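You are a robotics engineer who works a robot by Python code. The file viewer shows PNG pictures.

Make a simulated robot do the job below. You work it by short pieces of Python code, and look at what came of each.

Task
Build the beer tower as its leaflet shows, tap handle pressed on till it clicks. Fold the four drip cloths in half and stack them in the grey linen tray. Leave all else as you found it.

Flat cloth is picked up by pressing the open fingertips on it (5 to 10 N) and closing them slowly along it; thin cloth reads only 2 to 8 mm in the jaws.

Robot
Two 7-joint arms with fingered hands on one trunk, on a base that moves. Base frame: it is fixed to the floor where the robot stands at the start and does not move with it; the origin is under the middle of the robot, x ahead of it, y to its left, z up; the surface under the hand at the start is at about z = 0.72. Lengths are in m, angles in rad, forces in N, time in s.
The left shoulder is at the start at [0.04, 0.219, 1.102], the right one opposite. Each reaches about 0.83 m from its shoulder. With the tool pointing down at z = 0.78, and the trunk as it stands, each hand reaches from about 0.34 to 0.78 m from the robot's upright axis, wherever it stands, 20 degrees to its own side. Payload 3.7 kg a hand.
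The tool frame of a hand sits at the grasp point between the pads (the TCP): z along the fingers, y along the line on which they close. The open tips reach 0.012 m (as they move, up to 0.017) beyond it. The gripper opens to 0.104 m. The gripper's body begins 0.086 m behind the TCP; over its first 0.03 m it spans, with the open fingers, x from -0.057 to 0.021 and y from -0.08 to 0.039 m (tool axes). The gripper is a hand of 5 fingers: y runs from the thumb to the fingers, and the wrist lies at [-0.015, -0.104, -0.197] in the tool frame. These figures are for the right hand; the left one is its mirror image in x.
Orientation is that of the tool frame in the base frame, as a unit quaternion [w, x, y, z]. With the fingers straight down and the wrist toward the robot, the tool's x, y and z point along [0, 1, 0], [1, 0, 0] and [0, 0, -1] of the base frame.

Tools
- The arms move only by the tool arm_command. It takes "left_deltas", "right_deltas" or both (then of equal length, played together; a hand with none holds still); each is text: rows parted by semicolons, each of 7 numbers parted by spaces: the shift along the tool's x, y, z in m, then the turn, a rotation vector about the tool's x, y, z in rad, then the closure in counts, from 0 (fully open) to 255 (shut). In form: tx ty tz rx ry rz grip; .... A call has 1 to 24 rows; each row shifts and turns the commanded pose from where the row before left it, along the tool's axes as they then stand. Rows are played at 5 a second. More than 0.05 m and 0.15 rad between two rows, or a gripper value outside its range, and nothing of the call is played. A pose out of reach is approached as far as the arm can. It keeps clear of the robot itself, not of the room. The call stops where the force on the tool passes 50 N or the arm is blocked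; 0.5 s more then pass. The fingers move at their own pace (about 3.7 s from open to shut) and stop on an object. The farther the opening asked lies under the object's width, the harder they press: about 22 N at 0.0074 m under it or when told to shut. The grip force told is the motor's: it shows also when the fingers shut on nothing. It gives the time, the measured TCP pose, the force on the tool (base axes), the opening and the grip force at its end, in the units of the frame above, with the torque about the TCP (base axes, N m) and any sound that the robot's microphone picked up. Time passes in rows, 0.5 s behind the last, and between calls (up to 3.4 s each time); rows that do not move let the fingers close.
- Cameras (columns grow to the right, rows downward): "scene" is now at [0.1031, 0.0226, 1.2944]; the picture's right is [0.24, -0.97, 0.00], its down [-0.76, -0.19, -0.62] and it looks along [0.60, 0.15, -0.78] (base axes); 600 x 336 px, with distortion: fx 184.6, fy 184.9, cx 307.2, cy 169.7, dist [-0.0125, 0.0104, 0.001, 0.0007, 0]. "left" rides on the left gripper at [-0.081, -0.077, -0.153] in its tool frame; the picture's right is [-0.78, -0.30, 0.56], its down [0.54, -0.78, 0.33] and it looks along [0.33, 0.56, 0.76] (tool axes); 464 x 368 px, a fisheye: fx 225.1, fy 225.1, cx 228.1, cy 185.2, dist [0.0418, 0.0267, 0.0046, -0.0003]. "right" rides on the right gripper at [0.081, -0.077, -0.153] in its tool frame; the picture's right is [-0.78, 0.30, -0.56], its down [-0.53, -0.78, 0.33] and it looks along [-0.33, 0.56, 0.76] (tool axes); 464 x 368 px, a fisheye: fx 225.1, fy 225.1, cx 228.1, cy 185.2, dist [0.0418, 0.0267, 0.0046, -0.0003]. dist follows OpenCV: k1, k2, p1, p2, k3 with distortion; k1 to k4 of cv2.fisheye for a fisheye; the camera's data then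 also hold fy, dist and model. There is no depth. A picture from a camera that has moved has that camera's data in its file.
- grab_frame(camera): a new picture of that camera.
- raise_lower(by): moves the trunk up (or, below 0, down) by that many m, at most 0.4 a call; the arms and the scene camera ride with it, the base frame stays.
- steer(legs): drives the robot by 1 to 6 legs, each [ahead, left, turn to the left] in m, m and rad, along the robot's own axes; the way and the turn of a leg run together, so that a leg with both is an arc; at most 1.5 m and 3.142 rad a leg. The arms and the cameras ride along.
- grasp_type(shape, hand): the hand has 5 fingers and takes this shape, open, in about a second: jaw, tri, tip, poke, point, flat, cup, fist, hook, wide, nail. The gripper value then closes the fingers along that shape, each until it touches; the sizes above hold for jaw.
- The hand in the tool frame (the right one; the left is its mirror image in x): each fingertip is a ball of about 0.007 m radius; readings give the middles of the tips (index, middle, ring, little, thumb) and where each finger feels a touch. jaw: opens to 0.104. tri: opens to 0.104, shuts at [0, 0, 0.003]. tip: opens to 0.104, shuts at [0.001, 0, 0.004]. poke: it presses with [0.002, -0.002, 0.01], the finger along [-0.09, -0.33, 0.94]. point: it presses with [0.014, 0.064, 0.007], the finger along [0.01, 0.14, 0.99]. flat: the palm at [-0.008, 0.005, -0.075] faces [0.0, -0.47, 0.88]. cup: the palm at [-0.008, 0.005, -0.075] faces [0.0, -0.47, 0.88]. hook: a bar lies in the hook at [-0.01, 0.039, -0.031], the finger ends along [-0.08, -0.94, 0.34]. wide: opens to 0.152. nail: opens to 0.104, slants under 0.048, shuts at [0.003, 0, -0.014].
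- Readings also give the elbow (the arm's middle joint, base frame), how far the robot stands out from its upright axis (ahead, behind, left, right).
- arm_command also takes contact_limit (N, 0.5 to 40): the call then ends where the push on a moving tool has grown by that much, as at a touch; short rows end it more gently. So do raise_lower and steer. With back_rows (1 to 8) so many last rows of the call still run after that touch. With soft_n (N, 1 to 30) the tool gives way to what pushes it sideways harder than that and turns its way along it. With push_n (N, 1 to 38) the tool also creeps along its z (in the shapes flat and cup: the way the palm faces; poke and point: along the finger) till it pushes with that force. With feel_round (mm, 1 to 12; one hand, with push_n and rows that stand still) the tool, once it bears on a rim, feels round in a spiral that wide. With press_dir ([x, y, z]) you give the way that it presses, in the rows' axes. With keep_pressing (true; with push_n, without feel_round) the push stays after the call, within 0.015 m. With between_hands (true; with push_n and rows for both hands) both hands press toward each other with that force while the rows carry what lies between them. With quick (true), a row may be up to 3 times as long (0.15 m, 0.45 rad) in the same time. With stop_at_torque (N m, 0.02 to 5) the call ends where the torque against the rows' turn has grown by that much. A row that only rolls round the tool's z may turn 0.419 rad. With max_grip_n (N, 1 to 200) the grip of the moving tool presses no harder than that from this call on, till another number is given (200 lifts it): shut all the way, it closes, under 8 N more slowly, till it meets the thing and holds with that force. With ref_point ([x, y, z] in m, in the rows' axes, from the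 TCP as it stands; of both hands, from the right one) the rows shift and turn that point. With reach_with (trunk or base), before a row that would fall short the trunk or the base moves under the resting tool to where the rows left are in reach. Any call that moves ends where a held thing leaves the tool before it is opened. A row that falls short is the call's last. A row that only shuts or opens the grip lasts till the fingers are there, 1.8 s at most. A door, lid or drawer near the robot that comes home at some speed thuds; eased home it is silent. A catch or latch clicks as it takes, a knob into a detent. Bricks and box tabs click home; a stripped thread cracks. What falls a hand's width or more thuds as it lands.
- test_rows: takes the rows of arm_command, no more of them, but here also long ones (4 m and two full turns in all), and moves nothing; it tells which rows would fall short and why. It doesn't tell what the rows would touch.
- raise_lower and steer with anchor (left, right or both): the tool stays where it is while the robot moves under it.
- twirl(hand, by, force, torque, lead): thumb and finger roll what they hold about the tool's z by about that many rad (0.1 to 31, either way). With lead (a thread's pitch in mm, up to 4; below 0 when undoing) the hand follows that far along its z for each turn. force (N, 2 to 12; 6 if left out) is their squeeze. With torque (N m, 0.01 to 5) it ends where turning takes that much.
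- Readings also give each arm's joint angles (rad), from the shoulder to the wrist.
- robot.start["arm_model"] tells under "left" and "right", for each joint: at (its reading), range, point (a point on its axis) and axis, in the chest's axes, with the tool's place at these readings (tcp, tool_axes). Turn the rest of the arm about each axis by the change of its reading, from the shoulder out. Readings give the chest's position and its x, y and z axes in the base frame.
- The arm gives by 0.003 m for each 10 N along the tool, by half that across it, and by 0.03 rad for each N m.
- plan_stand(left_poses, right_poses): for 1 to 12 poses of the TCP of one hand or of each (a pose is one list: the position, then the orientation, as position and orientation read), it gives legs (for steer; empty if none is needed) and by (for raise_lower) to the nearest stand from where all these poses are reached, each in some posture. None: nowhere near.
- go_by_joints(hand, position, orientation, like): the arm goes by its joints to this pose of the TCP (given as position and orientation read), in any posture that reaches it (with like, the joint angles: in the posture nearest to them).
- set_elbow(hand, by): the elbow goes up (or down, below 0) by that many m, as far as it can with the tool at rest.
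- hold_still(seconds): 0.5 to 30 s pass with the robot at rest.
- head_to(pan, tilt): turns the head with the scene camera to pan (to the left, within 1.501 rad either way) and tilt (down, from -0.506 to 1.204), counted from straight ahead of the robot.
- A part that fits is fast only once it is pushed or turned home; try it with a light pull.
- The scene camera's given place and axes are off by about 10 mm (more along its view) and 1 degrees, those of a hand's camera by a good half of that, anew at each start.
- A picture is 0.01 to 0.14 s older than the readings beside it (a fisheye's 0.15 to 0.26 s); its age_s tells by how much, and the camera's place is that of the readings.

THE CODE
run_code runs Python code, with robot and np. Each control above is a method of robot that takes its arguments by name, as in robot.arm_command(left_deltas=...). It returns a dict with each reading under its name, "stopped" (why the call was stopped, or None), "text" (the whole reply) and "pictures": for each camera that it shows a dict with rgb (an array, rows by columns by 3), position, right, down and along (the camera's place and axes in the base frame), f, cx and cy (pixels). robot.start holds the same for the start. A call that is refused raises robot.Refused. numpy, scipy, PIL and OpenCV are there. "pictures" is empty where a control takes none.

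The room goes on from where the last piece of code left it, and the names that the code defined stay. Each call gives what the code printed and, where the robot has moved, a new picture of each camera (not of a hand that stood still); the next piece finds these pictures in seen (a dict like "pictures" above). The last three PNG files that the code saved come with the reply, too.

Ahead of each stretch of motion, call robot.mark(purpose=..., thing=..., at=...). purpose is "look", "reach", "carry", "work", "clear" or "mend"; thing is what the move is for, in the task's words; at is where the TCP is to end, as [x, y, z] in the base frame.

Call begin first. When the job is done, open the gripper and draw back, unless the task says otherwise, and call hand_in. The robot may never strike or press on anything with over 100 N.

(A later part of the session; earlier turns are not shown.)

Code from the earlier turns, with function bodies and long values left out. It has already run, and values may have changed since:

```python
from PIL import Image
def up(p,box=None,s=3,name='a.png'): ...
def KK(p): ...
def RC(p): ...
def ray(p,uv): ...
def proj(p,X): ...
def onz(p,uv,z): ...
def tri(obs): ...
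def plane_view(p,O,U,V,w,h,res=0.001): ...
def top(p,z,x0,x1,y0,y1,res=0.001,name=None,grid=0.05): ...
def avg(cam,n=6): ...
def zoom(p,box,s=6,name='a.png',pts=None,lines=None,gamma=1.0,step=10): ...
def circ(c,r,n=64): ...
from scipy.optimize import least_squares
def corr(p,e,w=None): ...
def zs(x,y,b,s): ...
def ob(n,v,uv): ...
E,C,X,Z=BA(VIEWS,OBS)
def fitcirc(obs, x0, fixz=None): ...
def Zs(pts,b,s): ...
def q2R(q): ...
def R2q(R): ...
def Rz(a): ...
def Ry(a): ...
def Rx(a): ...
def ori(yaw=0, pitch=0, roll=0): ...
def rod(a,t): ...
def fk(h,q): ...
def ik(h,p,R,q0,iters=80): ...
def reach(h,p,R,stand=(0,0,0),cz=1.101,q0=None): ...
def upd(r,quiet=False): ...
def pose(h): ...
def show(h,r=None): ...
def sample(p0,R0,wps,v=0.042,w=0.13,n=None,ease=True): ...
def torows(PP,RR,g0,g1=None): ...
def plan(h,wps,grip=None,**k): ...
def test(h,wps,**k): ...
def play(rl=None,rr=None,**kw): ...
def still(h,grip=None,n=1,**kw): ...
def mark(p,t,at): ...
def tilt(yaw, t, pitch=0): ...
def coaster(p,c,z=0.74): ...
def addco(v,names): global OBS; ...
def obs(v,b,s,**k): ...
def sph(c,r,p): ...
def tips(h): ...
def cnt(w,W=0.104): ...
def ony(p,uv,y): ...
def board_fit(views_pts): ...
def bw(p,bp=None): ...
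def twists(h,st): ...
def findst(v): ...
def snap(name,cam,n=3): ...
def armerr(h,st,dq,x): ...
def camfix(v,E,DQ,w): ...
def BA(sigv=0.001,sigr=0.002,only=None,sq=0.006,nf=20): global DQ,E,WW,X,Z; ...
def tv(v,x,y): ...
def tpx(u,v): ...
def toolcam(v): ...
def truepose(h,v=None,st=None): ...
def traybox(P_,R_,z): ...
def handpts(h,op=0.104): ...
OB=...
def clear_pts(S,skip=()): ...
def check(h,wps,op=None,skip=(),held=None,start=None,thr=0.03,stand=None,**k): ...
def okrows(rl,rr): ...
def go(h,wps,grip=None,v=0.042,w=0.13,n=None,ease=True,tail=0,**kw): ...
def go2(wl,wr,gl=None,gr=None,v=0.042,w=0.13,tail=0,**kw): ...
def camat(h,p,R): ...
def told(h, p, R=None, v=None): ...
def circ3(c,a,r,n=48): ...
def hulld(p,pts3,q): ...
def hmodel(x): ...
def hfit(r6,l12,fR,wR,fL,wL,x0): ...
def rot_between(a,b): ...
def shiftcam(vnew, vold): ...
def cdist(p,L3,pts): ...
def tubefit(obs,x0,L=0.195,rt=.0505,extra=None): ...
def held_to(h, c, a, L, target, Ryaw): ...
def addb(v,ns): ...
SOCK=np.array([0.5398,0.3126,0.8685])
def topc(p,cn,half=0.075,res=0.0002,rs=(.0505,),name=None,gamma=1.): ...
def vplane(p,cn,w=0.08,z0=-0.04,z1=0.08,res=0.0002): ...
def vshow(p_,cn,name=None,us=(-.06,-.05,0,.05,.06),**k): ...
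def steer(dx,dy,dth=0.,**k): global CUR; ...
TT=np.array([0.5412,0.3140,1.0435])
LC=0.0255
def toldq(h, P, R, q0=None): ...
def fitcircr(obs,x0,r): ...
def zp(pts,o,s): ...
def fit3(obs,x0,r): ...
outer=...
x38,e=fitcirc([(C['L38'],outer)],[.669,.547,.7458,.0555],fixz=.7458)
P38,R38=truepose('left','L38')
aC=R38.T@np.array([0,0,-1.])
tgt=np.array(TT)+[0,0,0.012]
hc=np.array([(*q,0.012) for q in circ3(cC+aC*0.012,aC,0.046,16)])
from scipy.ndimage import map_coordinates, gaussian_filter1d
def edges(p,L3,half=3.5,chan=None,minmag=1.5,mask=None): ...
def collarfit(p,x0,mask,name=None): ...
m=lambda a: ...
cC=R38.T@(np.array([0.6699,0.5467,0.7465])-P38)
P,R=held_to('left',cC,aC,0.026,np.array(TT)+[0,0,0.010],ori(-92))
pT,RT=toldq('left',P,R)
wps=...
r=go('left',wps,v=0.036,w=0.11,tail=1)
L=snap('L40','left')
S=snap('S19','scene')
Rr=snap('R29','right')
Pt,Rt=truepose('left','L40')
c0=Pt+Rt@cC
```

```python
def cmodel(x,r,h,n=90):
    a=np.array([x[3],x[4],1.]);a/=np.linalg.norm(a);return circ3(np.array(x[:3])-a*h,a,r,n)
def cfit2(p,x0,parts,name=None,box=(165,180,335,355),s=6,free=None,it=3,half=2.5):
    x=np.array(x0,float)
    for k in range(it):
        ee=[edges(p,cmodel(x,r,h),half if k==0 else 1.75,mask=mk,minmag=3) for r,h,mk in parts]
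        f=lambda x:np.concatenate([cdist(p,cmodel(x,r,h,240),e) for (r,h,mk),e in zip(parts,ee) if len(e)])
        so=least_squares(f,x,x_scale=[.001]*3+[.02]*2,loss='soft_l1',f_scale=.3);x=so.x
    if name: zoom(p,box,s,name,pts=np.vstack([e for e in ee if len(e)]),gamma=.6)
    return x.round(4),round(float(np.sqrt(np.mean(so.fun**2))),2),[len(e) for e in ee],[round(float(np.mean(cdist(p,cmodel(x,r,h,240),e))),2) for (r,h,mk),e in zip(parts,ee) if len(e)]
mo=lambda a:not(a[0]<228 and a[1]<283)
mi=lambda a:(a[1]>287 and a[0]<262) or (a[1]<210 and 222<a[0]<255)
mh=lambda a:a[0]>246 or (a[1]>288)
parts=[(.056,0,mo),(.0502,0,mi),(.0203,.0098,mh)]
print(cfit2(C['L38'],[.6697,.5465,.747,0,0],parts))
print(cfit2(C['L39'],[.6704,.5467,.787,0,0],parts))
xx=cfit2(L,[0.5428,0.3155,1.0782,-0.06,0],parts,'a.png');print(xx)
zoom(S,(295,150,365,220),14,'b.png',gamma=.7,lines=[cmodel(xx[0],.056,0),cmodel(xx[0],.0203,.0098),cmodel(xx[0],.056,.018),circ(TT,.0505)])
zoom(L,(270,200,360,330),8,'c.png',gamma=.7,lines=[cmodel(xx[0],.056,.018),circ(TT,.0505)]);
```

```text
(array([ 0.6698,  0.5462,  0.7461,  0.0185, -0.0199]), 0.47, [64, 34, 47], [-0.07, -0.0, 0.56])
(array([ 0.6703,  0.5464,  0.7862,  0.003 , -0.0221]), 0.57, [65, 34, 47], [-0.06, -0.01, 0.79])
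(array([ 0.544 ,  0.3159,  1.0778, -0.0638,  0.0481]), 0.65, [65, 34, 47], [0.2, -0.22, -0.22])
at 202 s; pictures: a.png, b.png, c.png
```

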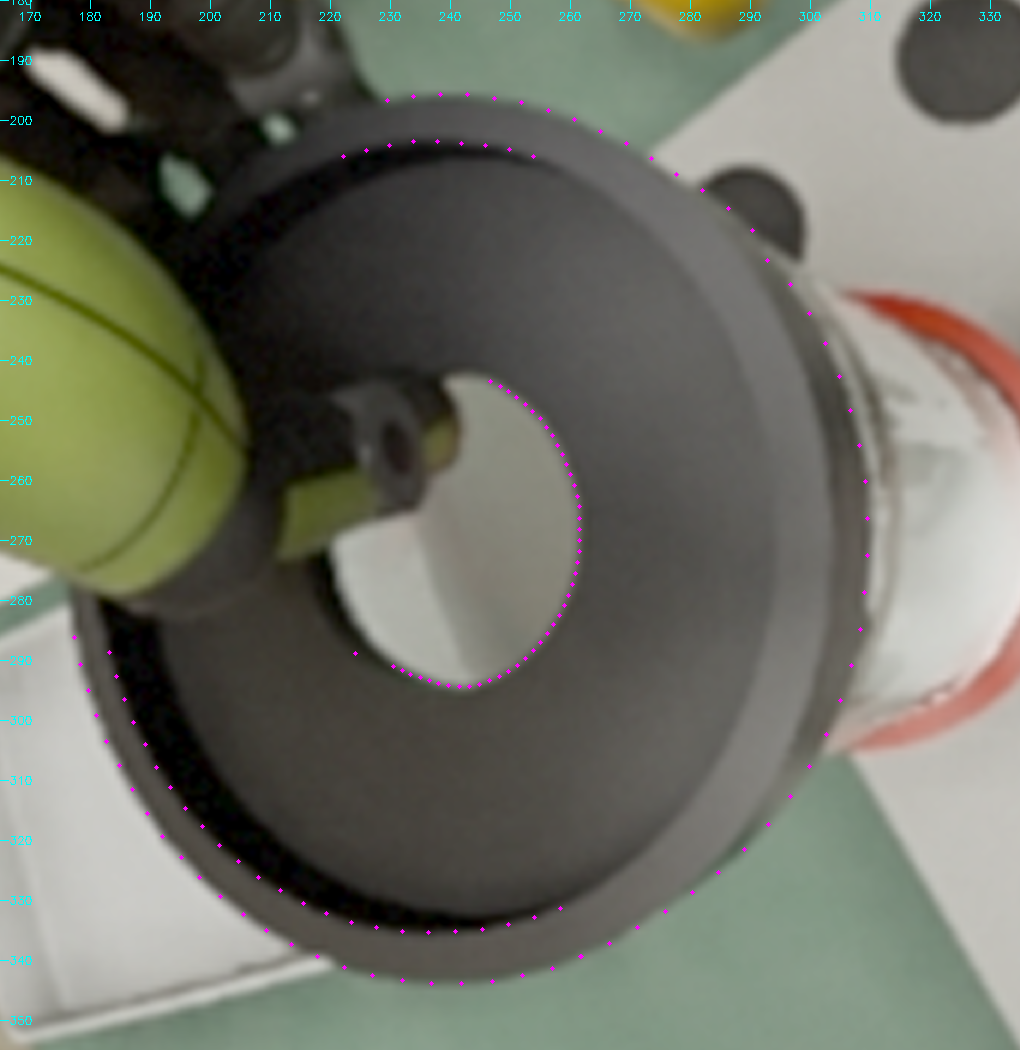

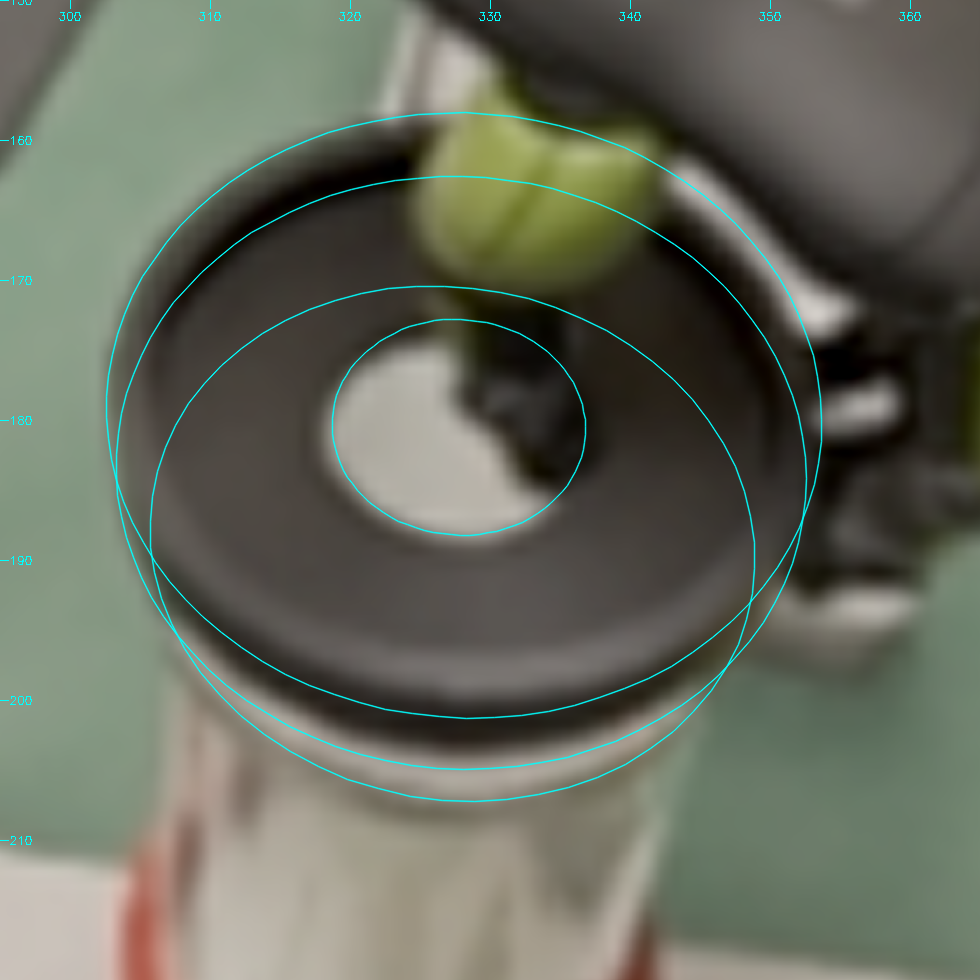

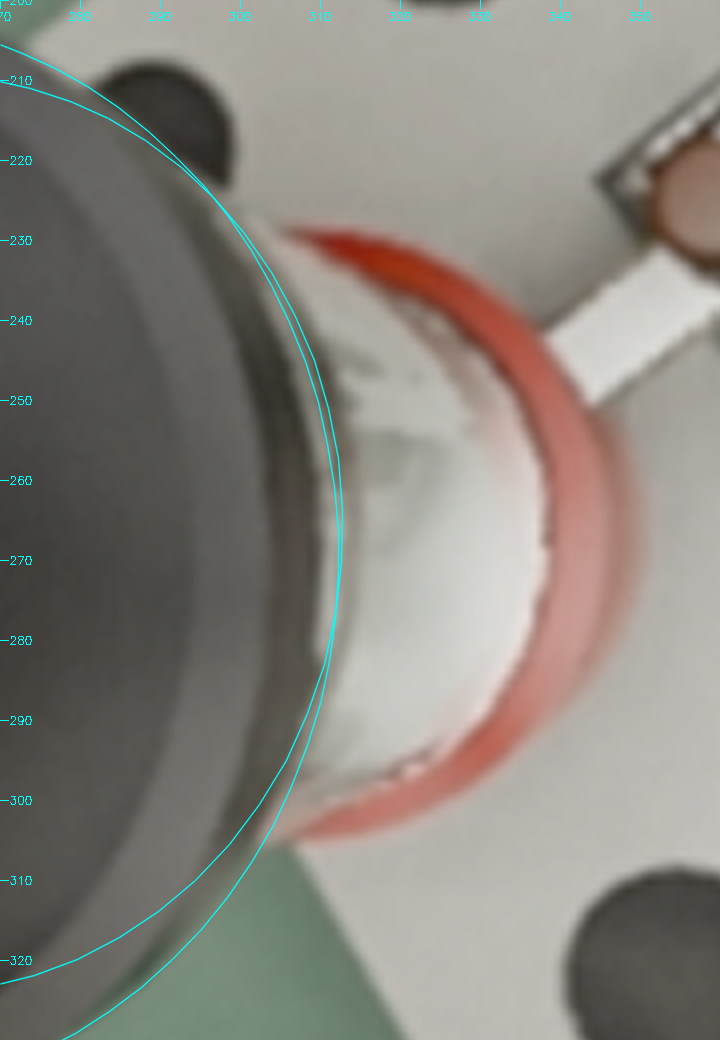

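```python
mo2=lambda a:mo(a) and a[0]<272
mb=lambda a:a[0]>300
parts=[(.056,0,mo2),(.0502,0,mi),(.0203,.0085,mh),(.056,.0165,mb)]
x39=cfit2(C['L39'],[.6704,.5467,.787,0,0],parts,'b.png');print(x39)
print(cfit2(C['L38'],[.6697,.5465,.747,0,0],parts))
xx=cfit2(L,[0.5438,0.3155,1.0782,0,0.02],parts,'a.png');print(xx)
P39,R39=truepose('left','L39')
for P_,R_,x in[(P39,R39,x39[0]),(Pt,Rt,xx[0])]:print(R_.T@(x[:3]-P_),-R_.T@np.r_[x[3:],1])
zoom(S,(295,150,365,220),14,'c.png',gamma=.7,lines=[cmodel(xx[0],.056,0),cmodel(xx[0],.0203,.0085),cmodel(xx[0],.056,.0165)]);
```

```text
(array([ 0.6695,  0.5459,  0.7855, -0.047 , -0.0496]), 0.47, [37, 34, 47, 15], [0.02, -0.0, 0.41, -0.57])
(array([ 0.6691,  0.5456,  0.7455, -0.025 , -0.0484]), 0.4, [37, 34, 47, 17], [0.11, 0.01, 0.23, -0.52])
(array([ 0.5445,  0.3154,  1.0769, -0.062 ,  0.0147]), 0.55, [38, 35, 48, 16], [0.17, 0.03, 0.21, -0.81])
[-0.0012 -0.0363 -0.0093] [0.0604 0.029  1.0001]
[ 0.0023 -0.0373 -0.0077] [0.0662 0.018  0.9997]
at 202 s; pictures: b.png, a.png, c.png
```

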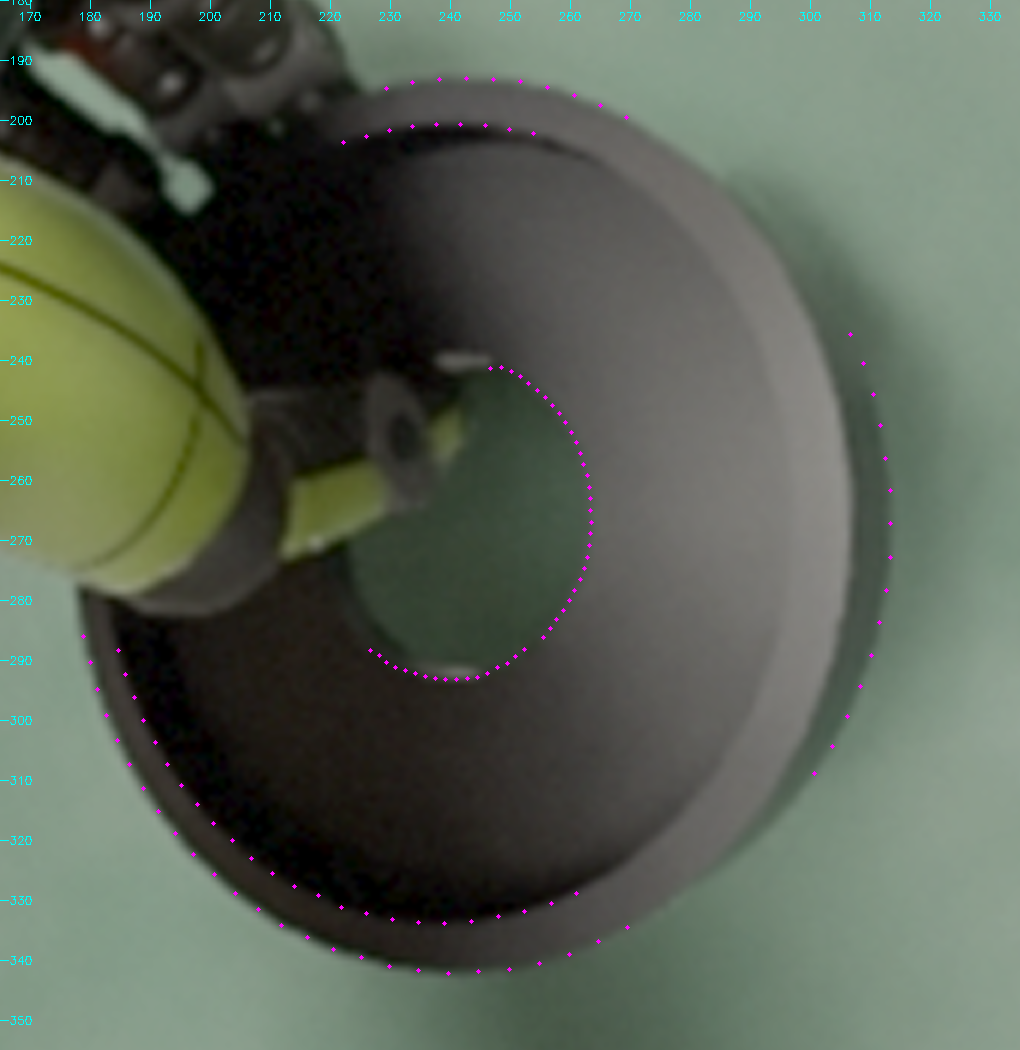

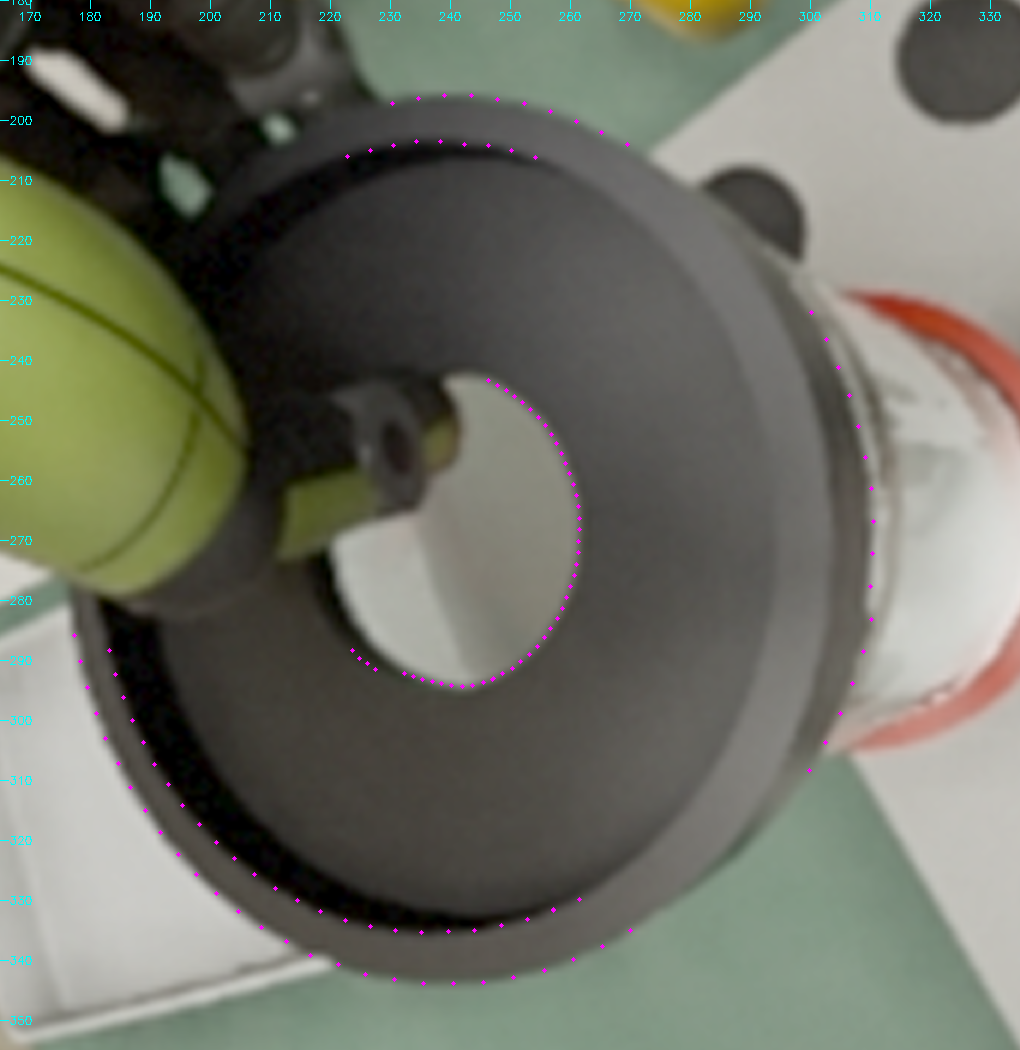

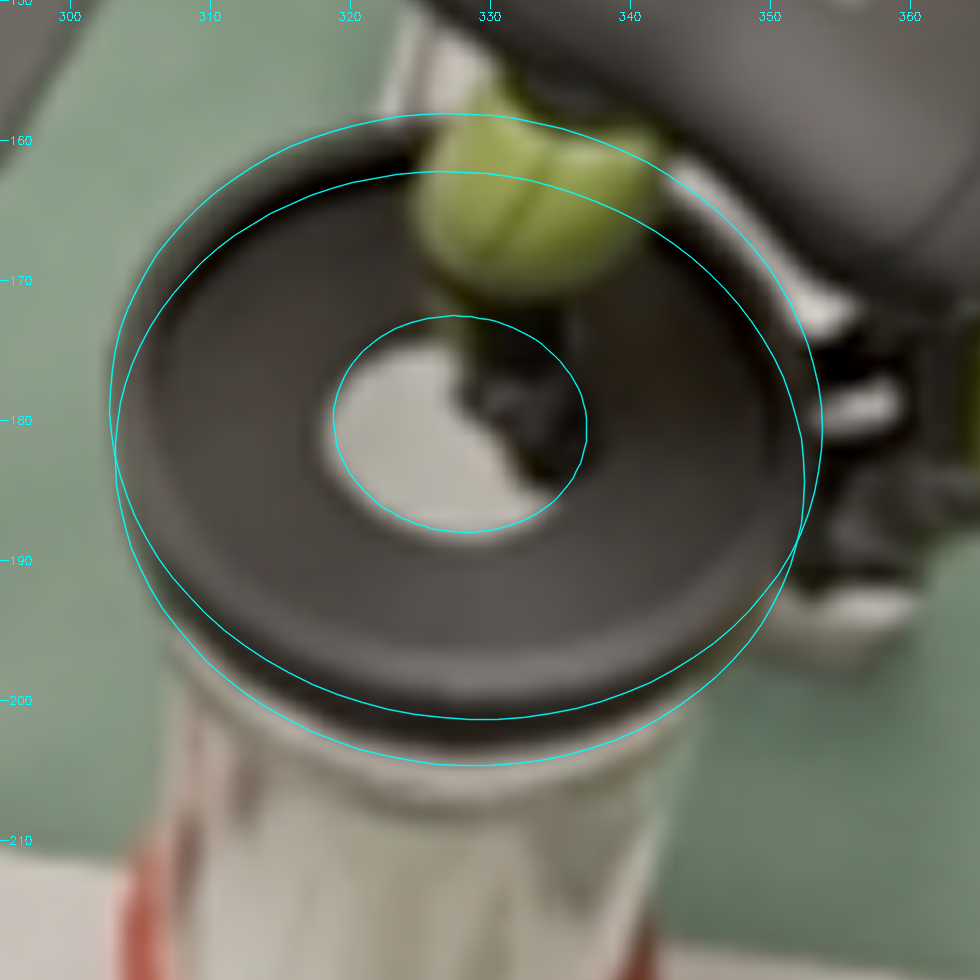

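```python
S=snap('S19','scene',8)
c1=np.array([0.5457,0.3148,1.0782])
A=topc(S,c1,rs=(.056,.0502),gamma=.7);B=topc(C['S17'],TT,rs=(.0505,.046),gamma=1)
Image.fromarray(np.hstack([A,B])).save('a.png')
A=topc(S,c1-[0,0,.0165],rs=(.056,),gamma=.7);B=topc(S,c1-[0,0,.009],rs=(.0203,),gamma=1)
Image.fromarray(np.hstack([A,B])).save('b.png')
A=topc(L,TT,rs=(.0505,.046),gamma=.8);B=topc(L,c1,rs=(.056,.0502),gamma=.7)
Image.fromarray(np.hstack([A,B])).save('c.png')
print(S['position']-C['S17']['position'])
```

```text
[ 0.0006 -0.0012  0.0006]
at 202 s; pictures: a.png, b.png, c.png
```

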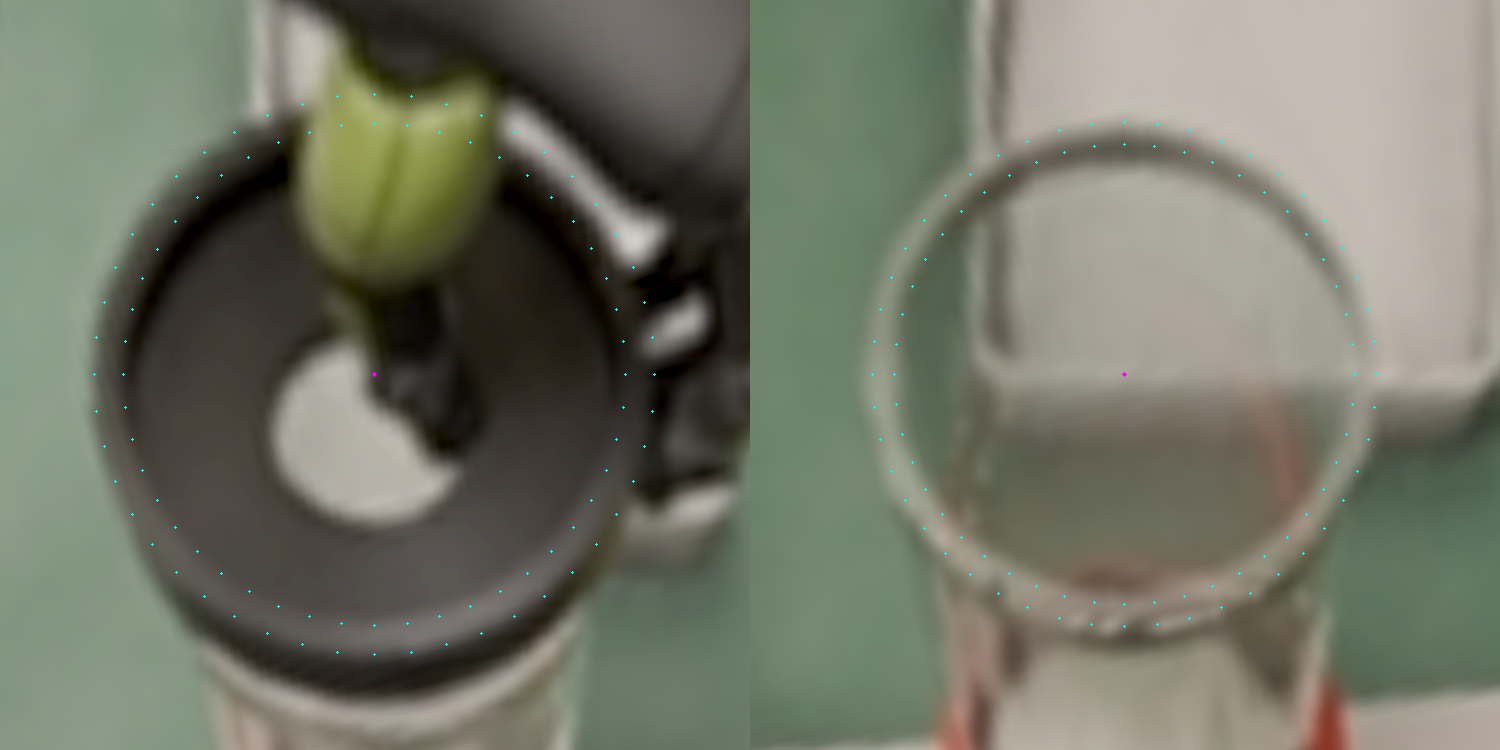

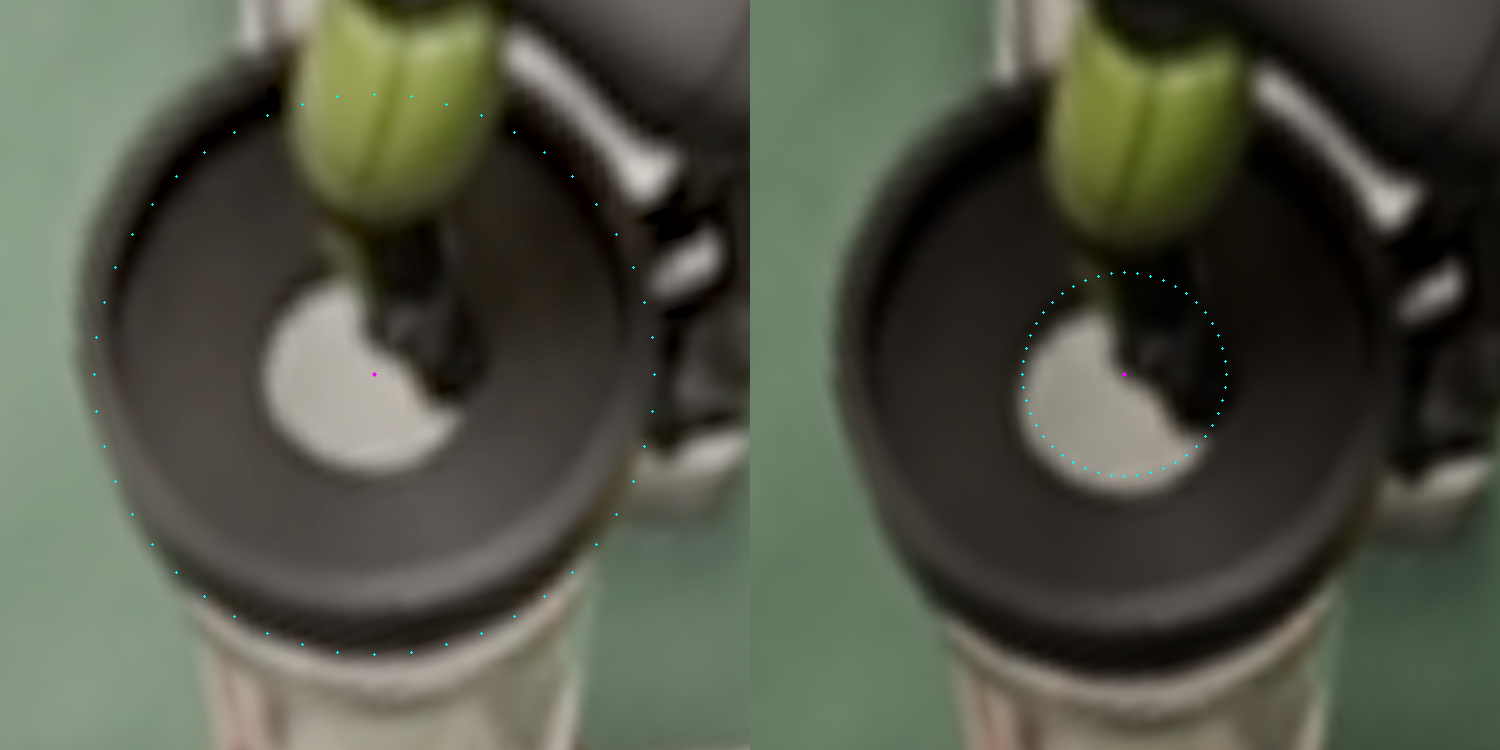

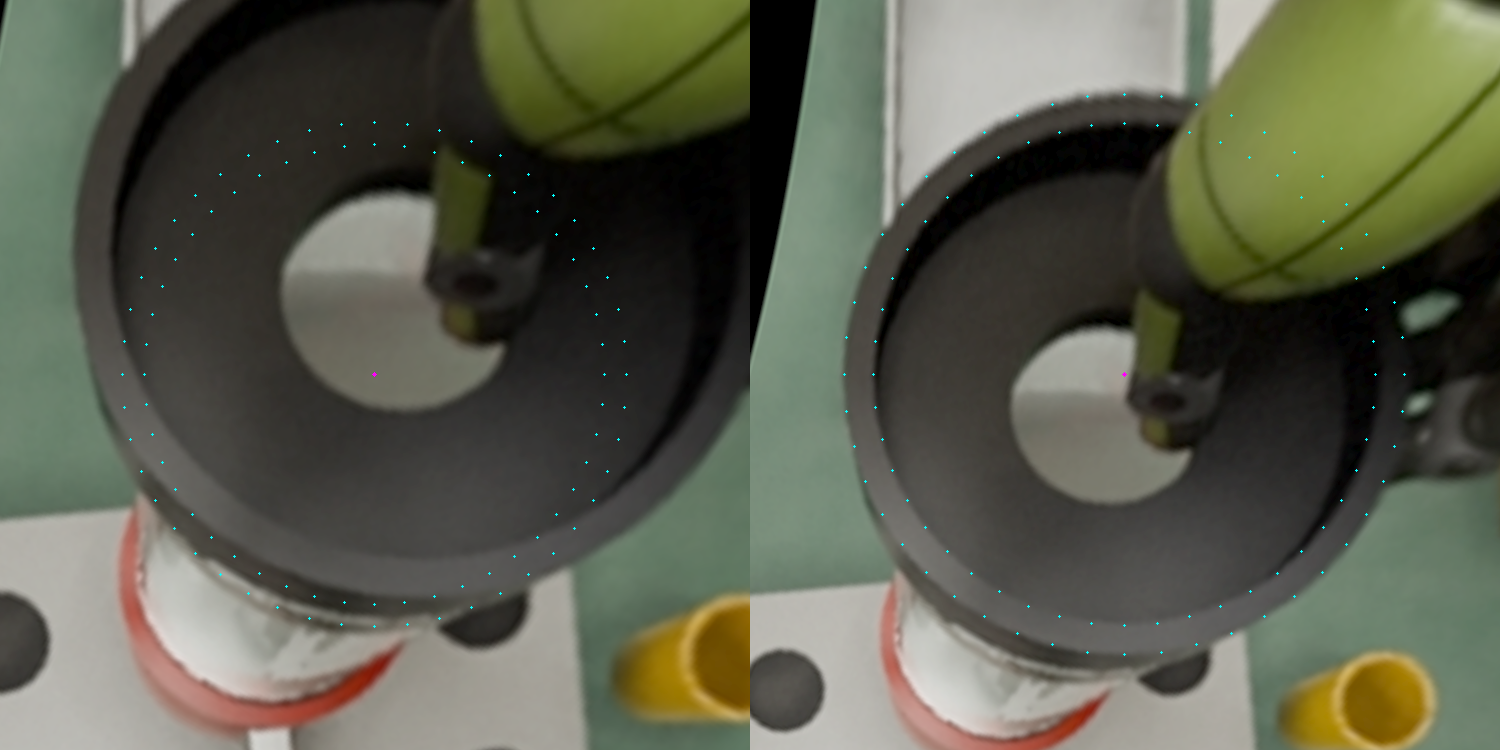

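```python
p,R=pose('left')
d=np.array([-0.0046,-0.0005,0])
r=go('left',[(p+d+[0,0,-0.003],None),(p+d+[0,0,-0.006],None),(p+d+[0,0,-0.022],None)],v=0.003,ease=False,contact_limit=3);print(r.get('left_touch'))
L=snap('L41','left');S=snap('S20','scene',6)
Pt,Rt=truepose('left','L41');print(Pt+Rt@(cC+[0.0035,-0.001,0.0016]))
c2=np.array([0.541,0.3143,1.0605])
A=topc(S,c2,rs=(.056,.0502),gamma=.7);B=topc(L,c2,rs=(.056,.0502),gamma=.7)
Image.fromarray(np.hstack([A,B])).save('a.png')
```

```text
STOPPED: stopped in row 8 (left hand): the force on the tool changed by as much as was asked; the commanded pose now lies on the row's line, as far along as the tool got
left p [0.5334 0.2756 1.055 ] F [0.3, 0.0, 0.5] T [0.03, 0.01, -0.03] open 0.0272 gf 18.1 elbow [0.5199, 0.604, 1.0668] q [1.059, 0.346, -0.819, 2.128, 1.436, -1.634, -0.063] t 204.0
    left_touch: [[-0.0044, 0.0171, 0.0045], [0.0096, 0.0157, 0.004], [0.0241, 0.0123, 0.0005], -, [-0.0002, -0.0166, 0.0032]]
    left joints allow a turn about the tool's z of: [2.443, -3.142]
    stopped in row 8 (left hand): the force on the tool changed by as much as was asked; the commanded pose now lies on the row's line, as far along as the tool got
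[[-0.0044, 0.0171, 0.0045], [0.0096, 0.0157, 0.004], [0.0241, 0.0123, 0.0005], None, [-0.0002, -0.0166, 0.0032]]
[0.5408 0.3145 1.0652]
at 204 s; pictures: scene, left, a.png
```

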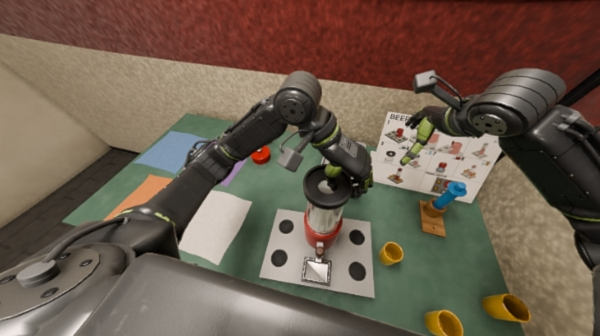

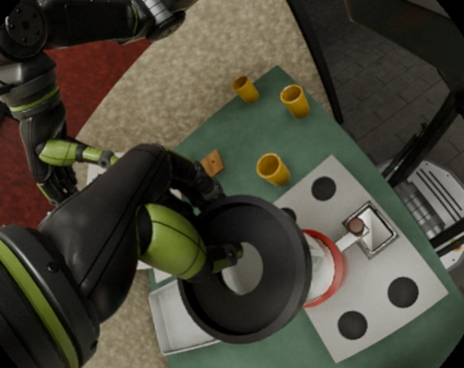

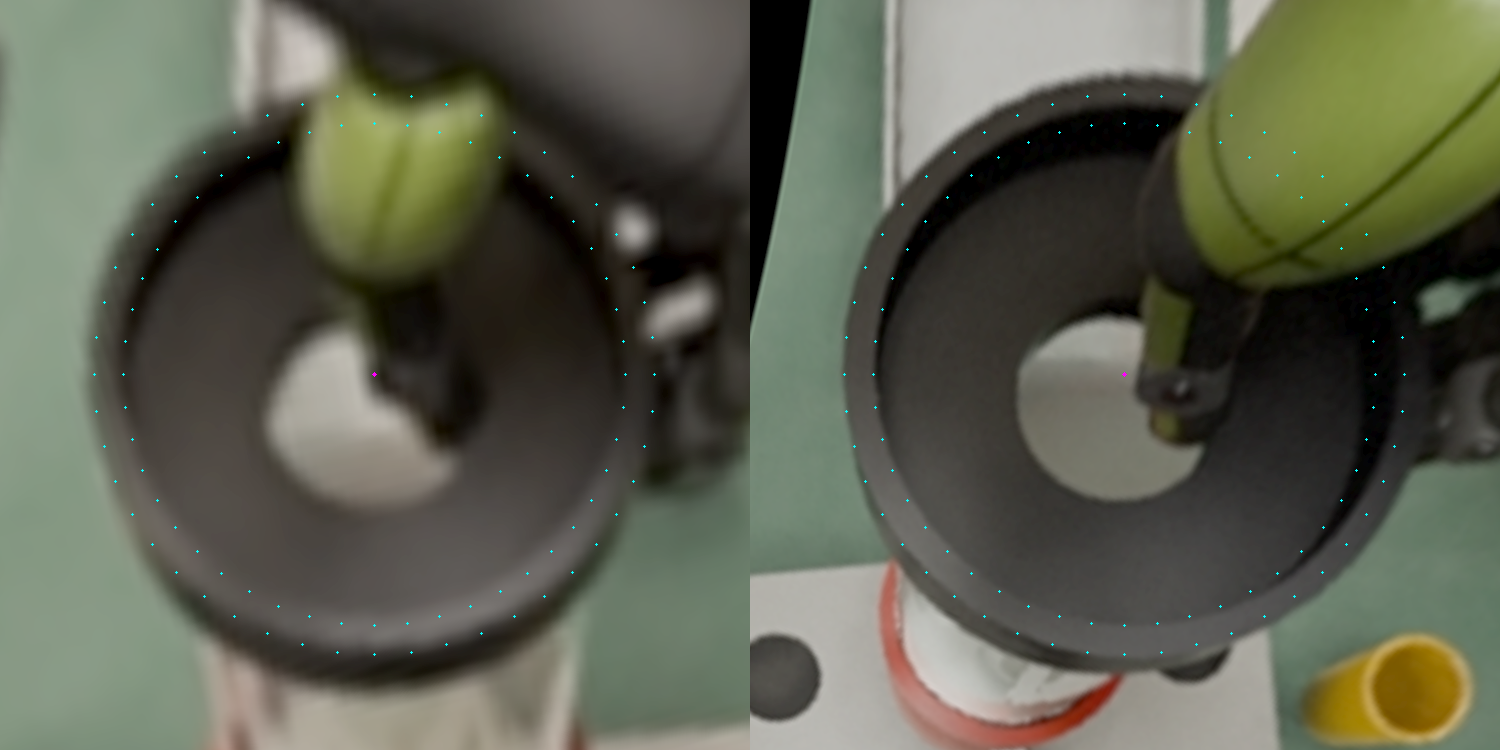

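```python
p,R=pose('left')
mark('work','black collar',[0.5334,0.2756,1.049])
r=go('left',[(p+[0,0,-0.008],None)],v=0.001,ease=False,contact_limit=7);print(r.get('left_touch'))
L=snap('L42','left');S=snap('S21','scene',6)
Pt,Rt=truepose('left','L42');c0=Pt+Rt@(cC+[0.0035,-0.001,0.0016]);print(c0)
xx=cfit2(L,[*c0,-.05,0.0],parts);print(xx)
A=topc(S,c2,rs=(.056,.0502),gamma=.7);B=topc(L,c2,rs=(.056,.0502),gamma=.7)
Image.fromarray(np.hstack([A,B])).save('a.png')
```

```text
STOPPED: stopped in row 6 (left hand): the force on the tool changed by as much as was asked; the commanded pose now lies on the row's line, as far along as the tool got
left p [0.5333 0.2754 1.0548] F [0.8, 0.1, 2.0] T [0.05, 0.03, -0.04] open 0.0275 gf 18.0 elbow [0.5199, 0.604, 1.0668] q [1.059, 0.346, -0.819, 2.129, 1.435, -1.634, -0.063] t 205.8
    left_touch: [[-0.005, 0.0169, 0.0031], [0.0096, 0.0157, 0.0039], [0.0241, 0.0129, 0.0], -, [-0.0009, -0.0177, 0.0027]]
    left joints allow a turn about the tool's z of: [2.443, -3.142]
    stopped in row 6 (left hand): the force on the tool changed by as much as was asked; the commanded pose now lies on the row's line, as far along as the tool got
[[-0.005, 0.0169, 0.0031], [0.0096, 0.0157, 0.0039], [0.0241, 0.0129, 0.0], None, [-0.0009, -0.0177, 0.0027]]
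[0.5407 0.3143 1.0651]
(array([ 0.5375,  0.3143,  1.0651, -0.0636,  0.0025]), 0.57, [38, 34, 47, 16], [0.16, 0.07, 0.22, -0.93])
at 206 s; pictures: scene, a.png
```

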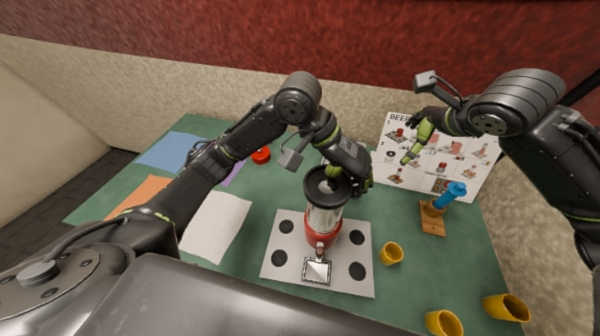

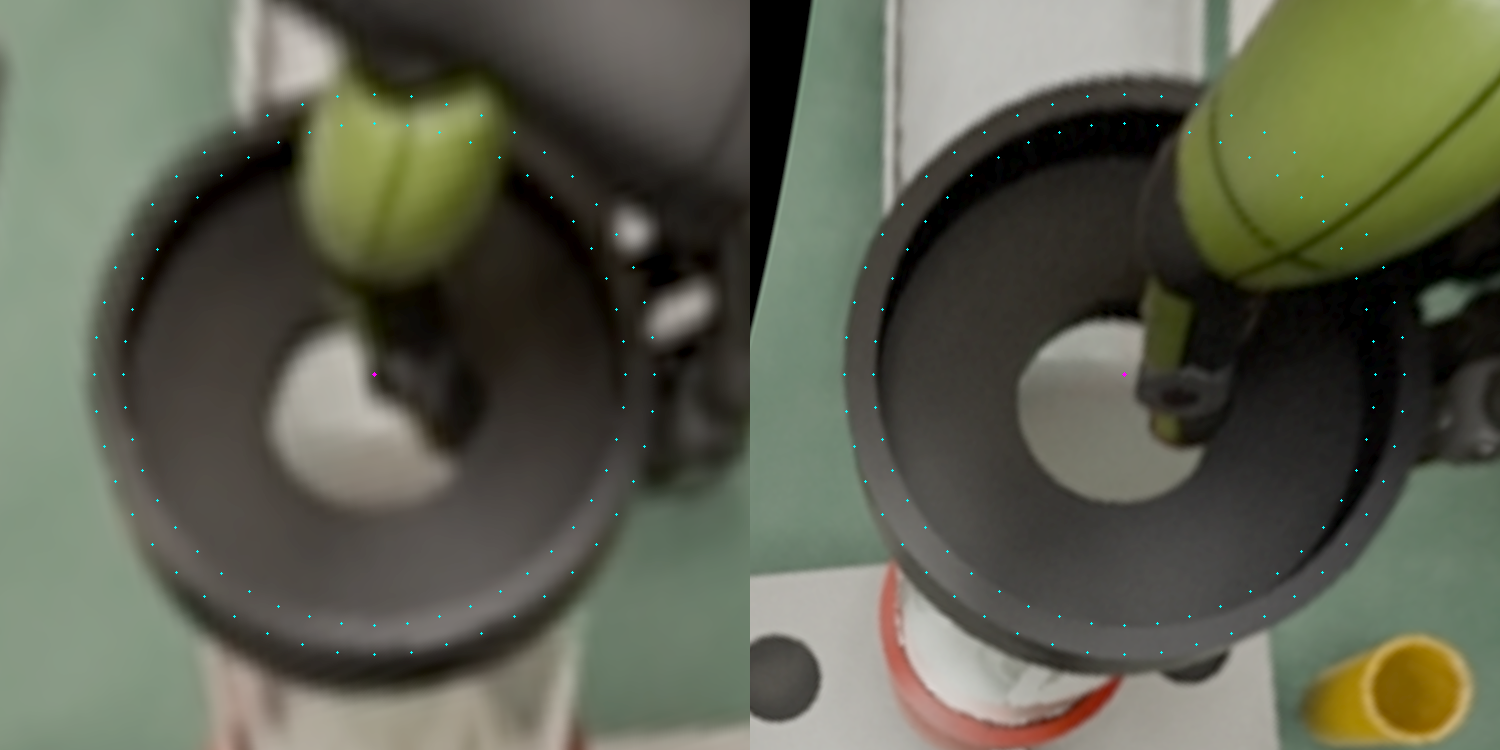

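```python
A=topc(C['R27'],TT,rs=(.0505,.046),gamma=1);B=topc(C['R28'],TT,rs=(.0505,.046),gamma=1)
Image.fromarray(np.hstack([A,B])).save('a.png')
print(C['R27']['position'],list(C.keys()))
A=vshow(S,[0.5405,0.3143,1.0435],us=(-.056,-.0505,0,.0505,.056));B=vshow(L,[0.5405,0.3143,1.0435],us=(-.056,-.0505,0,.0505,.056))
Image.fromarray(np.hstack([A,B])).save('b.png')
# band depth from views of the collar on the table
for v in ['L36','L37','L38']:
    p_=C[v];x0={'L36':[.6691,.5492,.747],'L37':[.6689,.5491,.7465],'L38':[.6697,.5465,.747]}[v]
    for h in (.016,.018,.02,.022):
        Lc=circ(np.array(x0)-[0,0,h],.056,200);q=proj(p_,Lc);print(v,h,q[:,0].max().round(1),end=' | ')
    print(proj(p_,circ(x0,.056,200))[:,0].max().round(1))
```

```text
[0.6195 0.1948 1.2577] ['S0', 'L0', 'R0', 'S1', 'L1', 'R1', 'L2', 'S2', 'L3', 'L4', 'L5', 'S3', 'R3', 'L6', 'L7', 'L8', 'L9', 'L10', 'S4', 'R4', 'L11', 'R5', 'R6', 'L12', 'S5', 'R7', 'L13', 'L14', 'L15', 'R8', 'R9', 'R10', 'S6', 'R11', 'R12', 'R13', 'R14', 'R15', 'R16', 'L16', 'S7', 'R17', 'L17', 'S8', 'L18', 'R18', 'S9', 'L19', 'R19', 'L20', 'R20', 'L21', 'R21', 'L22', 'R22', 'S10', 'L23', 'R23', 'S11', 'L24', 'S12', 'L25', 'L26', 'S13', 'R24', 'S14', 'L27', 'R25', 'L28', 'L29', 'L30', 'L31', 'S15', 'R26', 'L32', 'L33', 'L34', 'S16', 'R27', 'L35', 'S17', 'L36', 'L37', 'L38', 'L39', 'S18', 'R28', 'L40', 'S19', 'R29', 'L41', 'S20', 'L42', 'S21']
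L36 0.016 327.4 | L36 0.018 327.8 | L36 0.02 328.1 | L36 0.022 328.5 | 324.4
L37 0.016 320.8 | L37 0.018 321.2 | L37 0.02 321.7 | L37 0.022 322.1 | 316.7
L38 0.016 312.3 | L38 0.018 312.9 | L38 0.02 313.6 | L38 0.022 314.2 | 306.4
at 206 s; pictures: a.png, b.png
```

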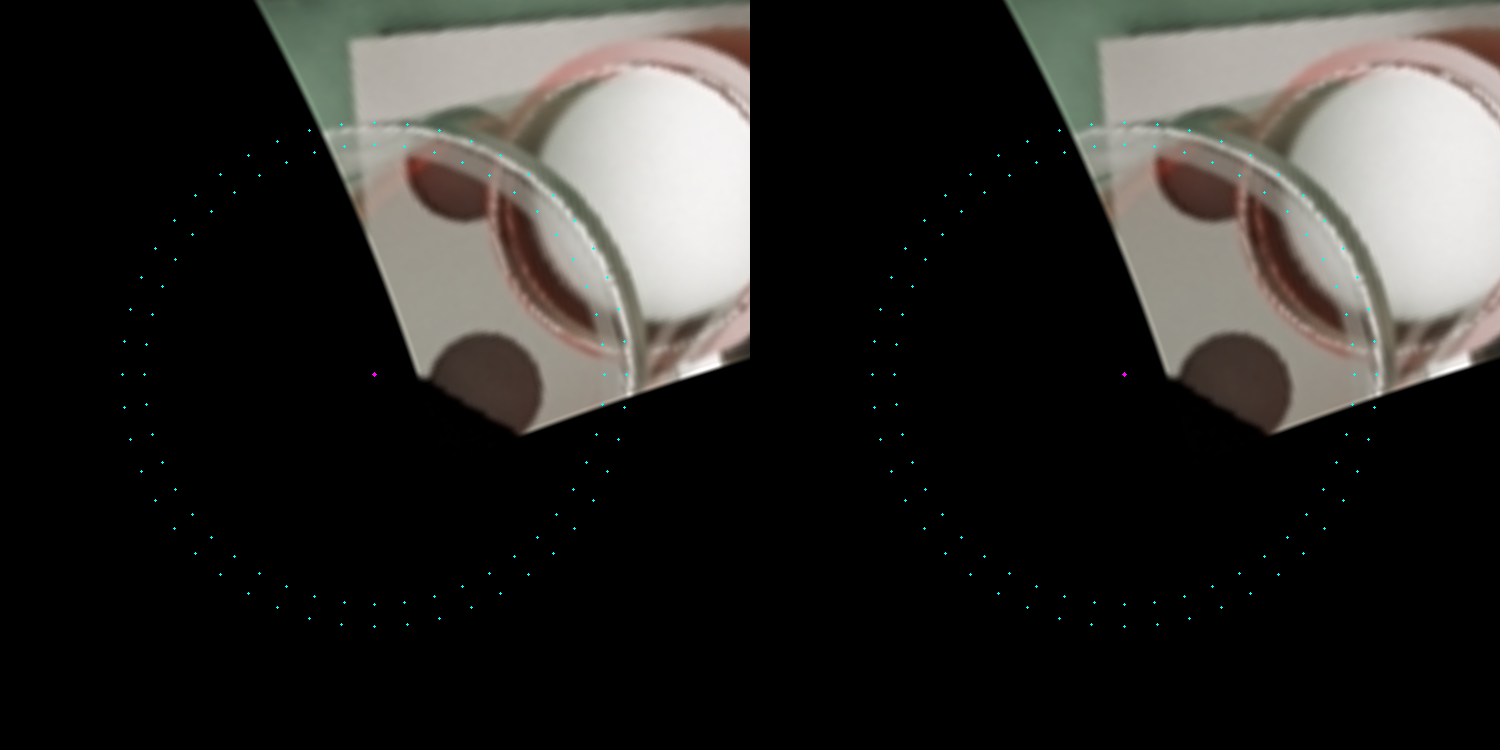

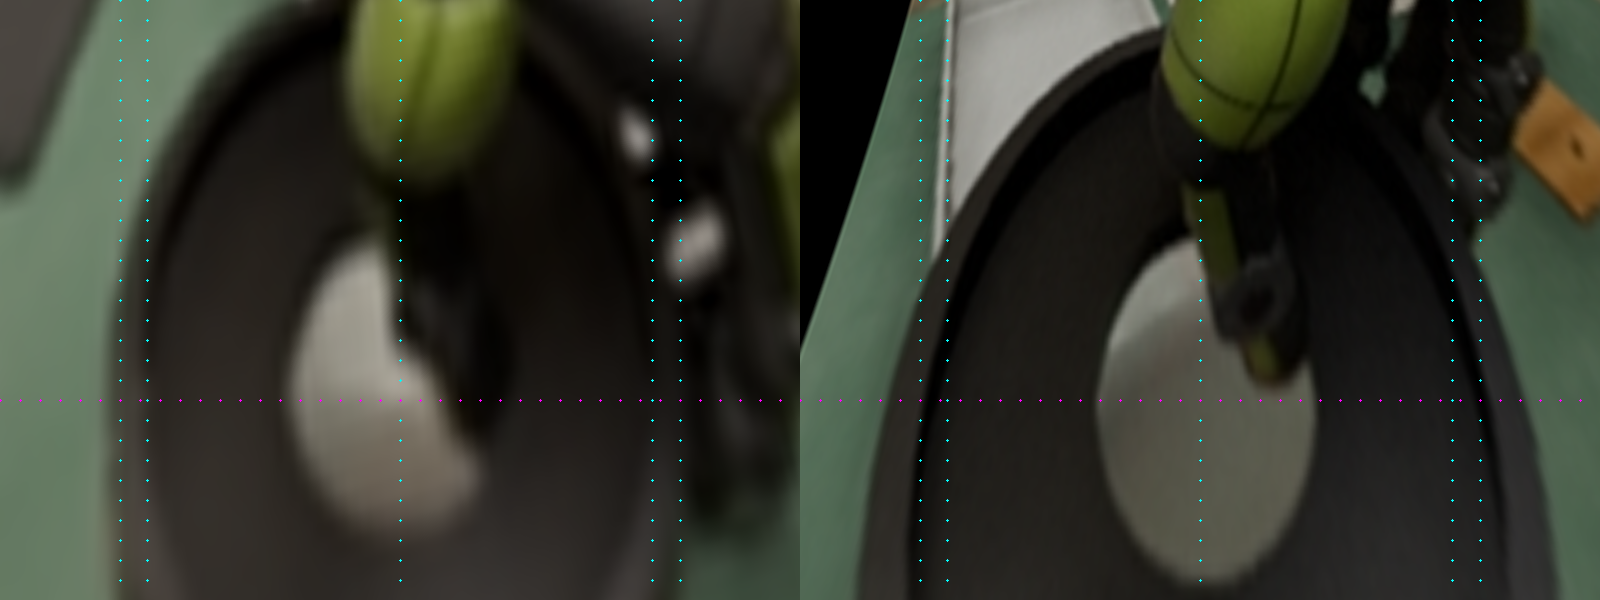

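```python
p,R=pose('left')
mark('clear','black collar',(p+[0,0,0.05]).round(4).tolist())
r=still('left',cnt(0.044,.152),n=1)
r=go('left',[(p+[0,0,0.05],None)],v=0.018,tail=1)
L=snap('L43','left');S=snap('S22','scene',6);Rr=snap('R30','right')
c2=np.array([0.5405,0.3143,1.0635])
A=topc(S,c2,rs=(.056,.0502),gamma=.7);B=topc(L,c2,rs=(.056,.0502),gamma=.7)
Image.fromarray(np.hstack([A,B])).save('a.png')
zoom(L,(200,190,370,350),6,'b.png',gamma=.7)
topc(Rr,c2,rs=(.056,.0502),gamma=.7,name='c.png');
```

```text
left p [0.5333 0.2753 1.0541] F [0.1, 0.0, 0.1] T [0.0, 0.01, -0.01] open 0.0437 gf 0.1 elbow [0.5199, 0.604, 1.0668] q [1.058, 0.346, -0.82, 2.129, 1.435, -1.632, -0.063] t 206.8
    left_mean force: [0.29, 0.09, 0.99]
    right_mean force: [1.64, -0.07, -1.62]
    left joints allow a turn about the tool's z of: [2.443, -3.142]
left p [0.5337 0.275  1.1051] F [0.0, -0.1, 0.0] T [0.01, 0.0, -0.01] open 0.044 gf 0.0 elbow [0.5389, 0.591, 1.1021] q [1.187, 0.302, -0.764, 2.084, 1.536, -1.695, 0.003] t 208.1
    left joints allow a turn about the tool's z of: [2.967, -3.316]
at 208 s; pictures: scene, left, a.png, b.png, c.png
```

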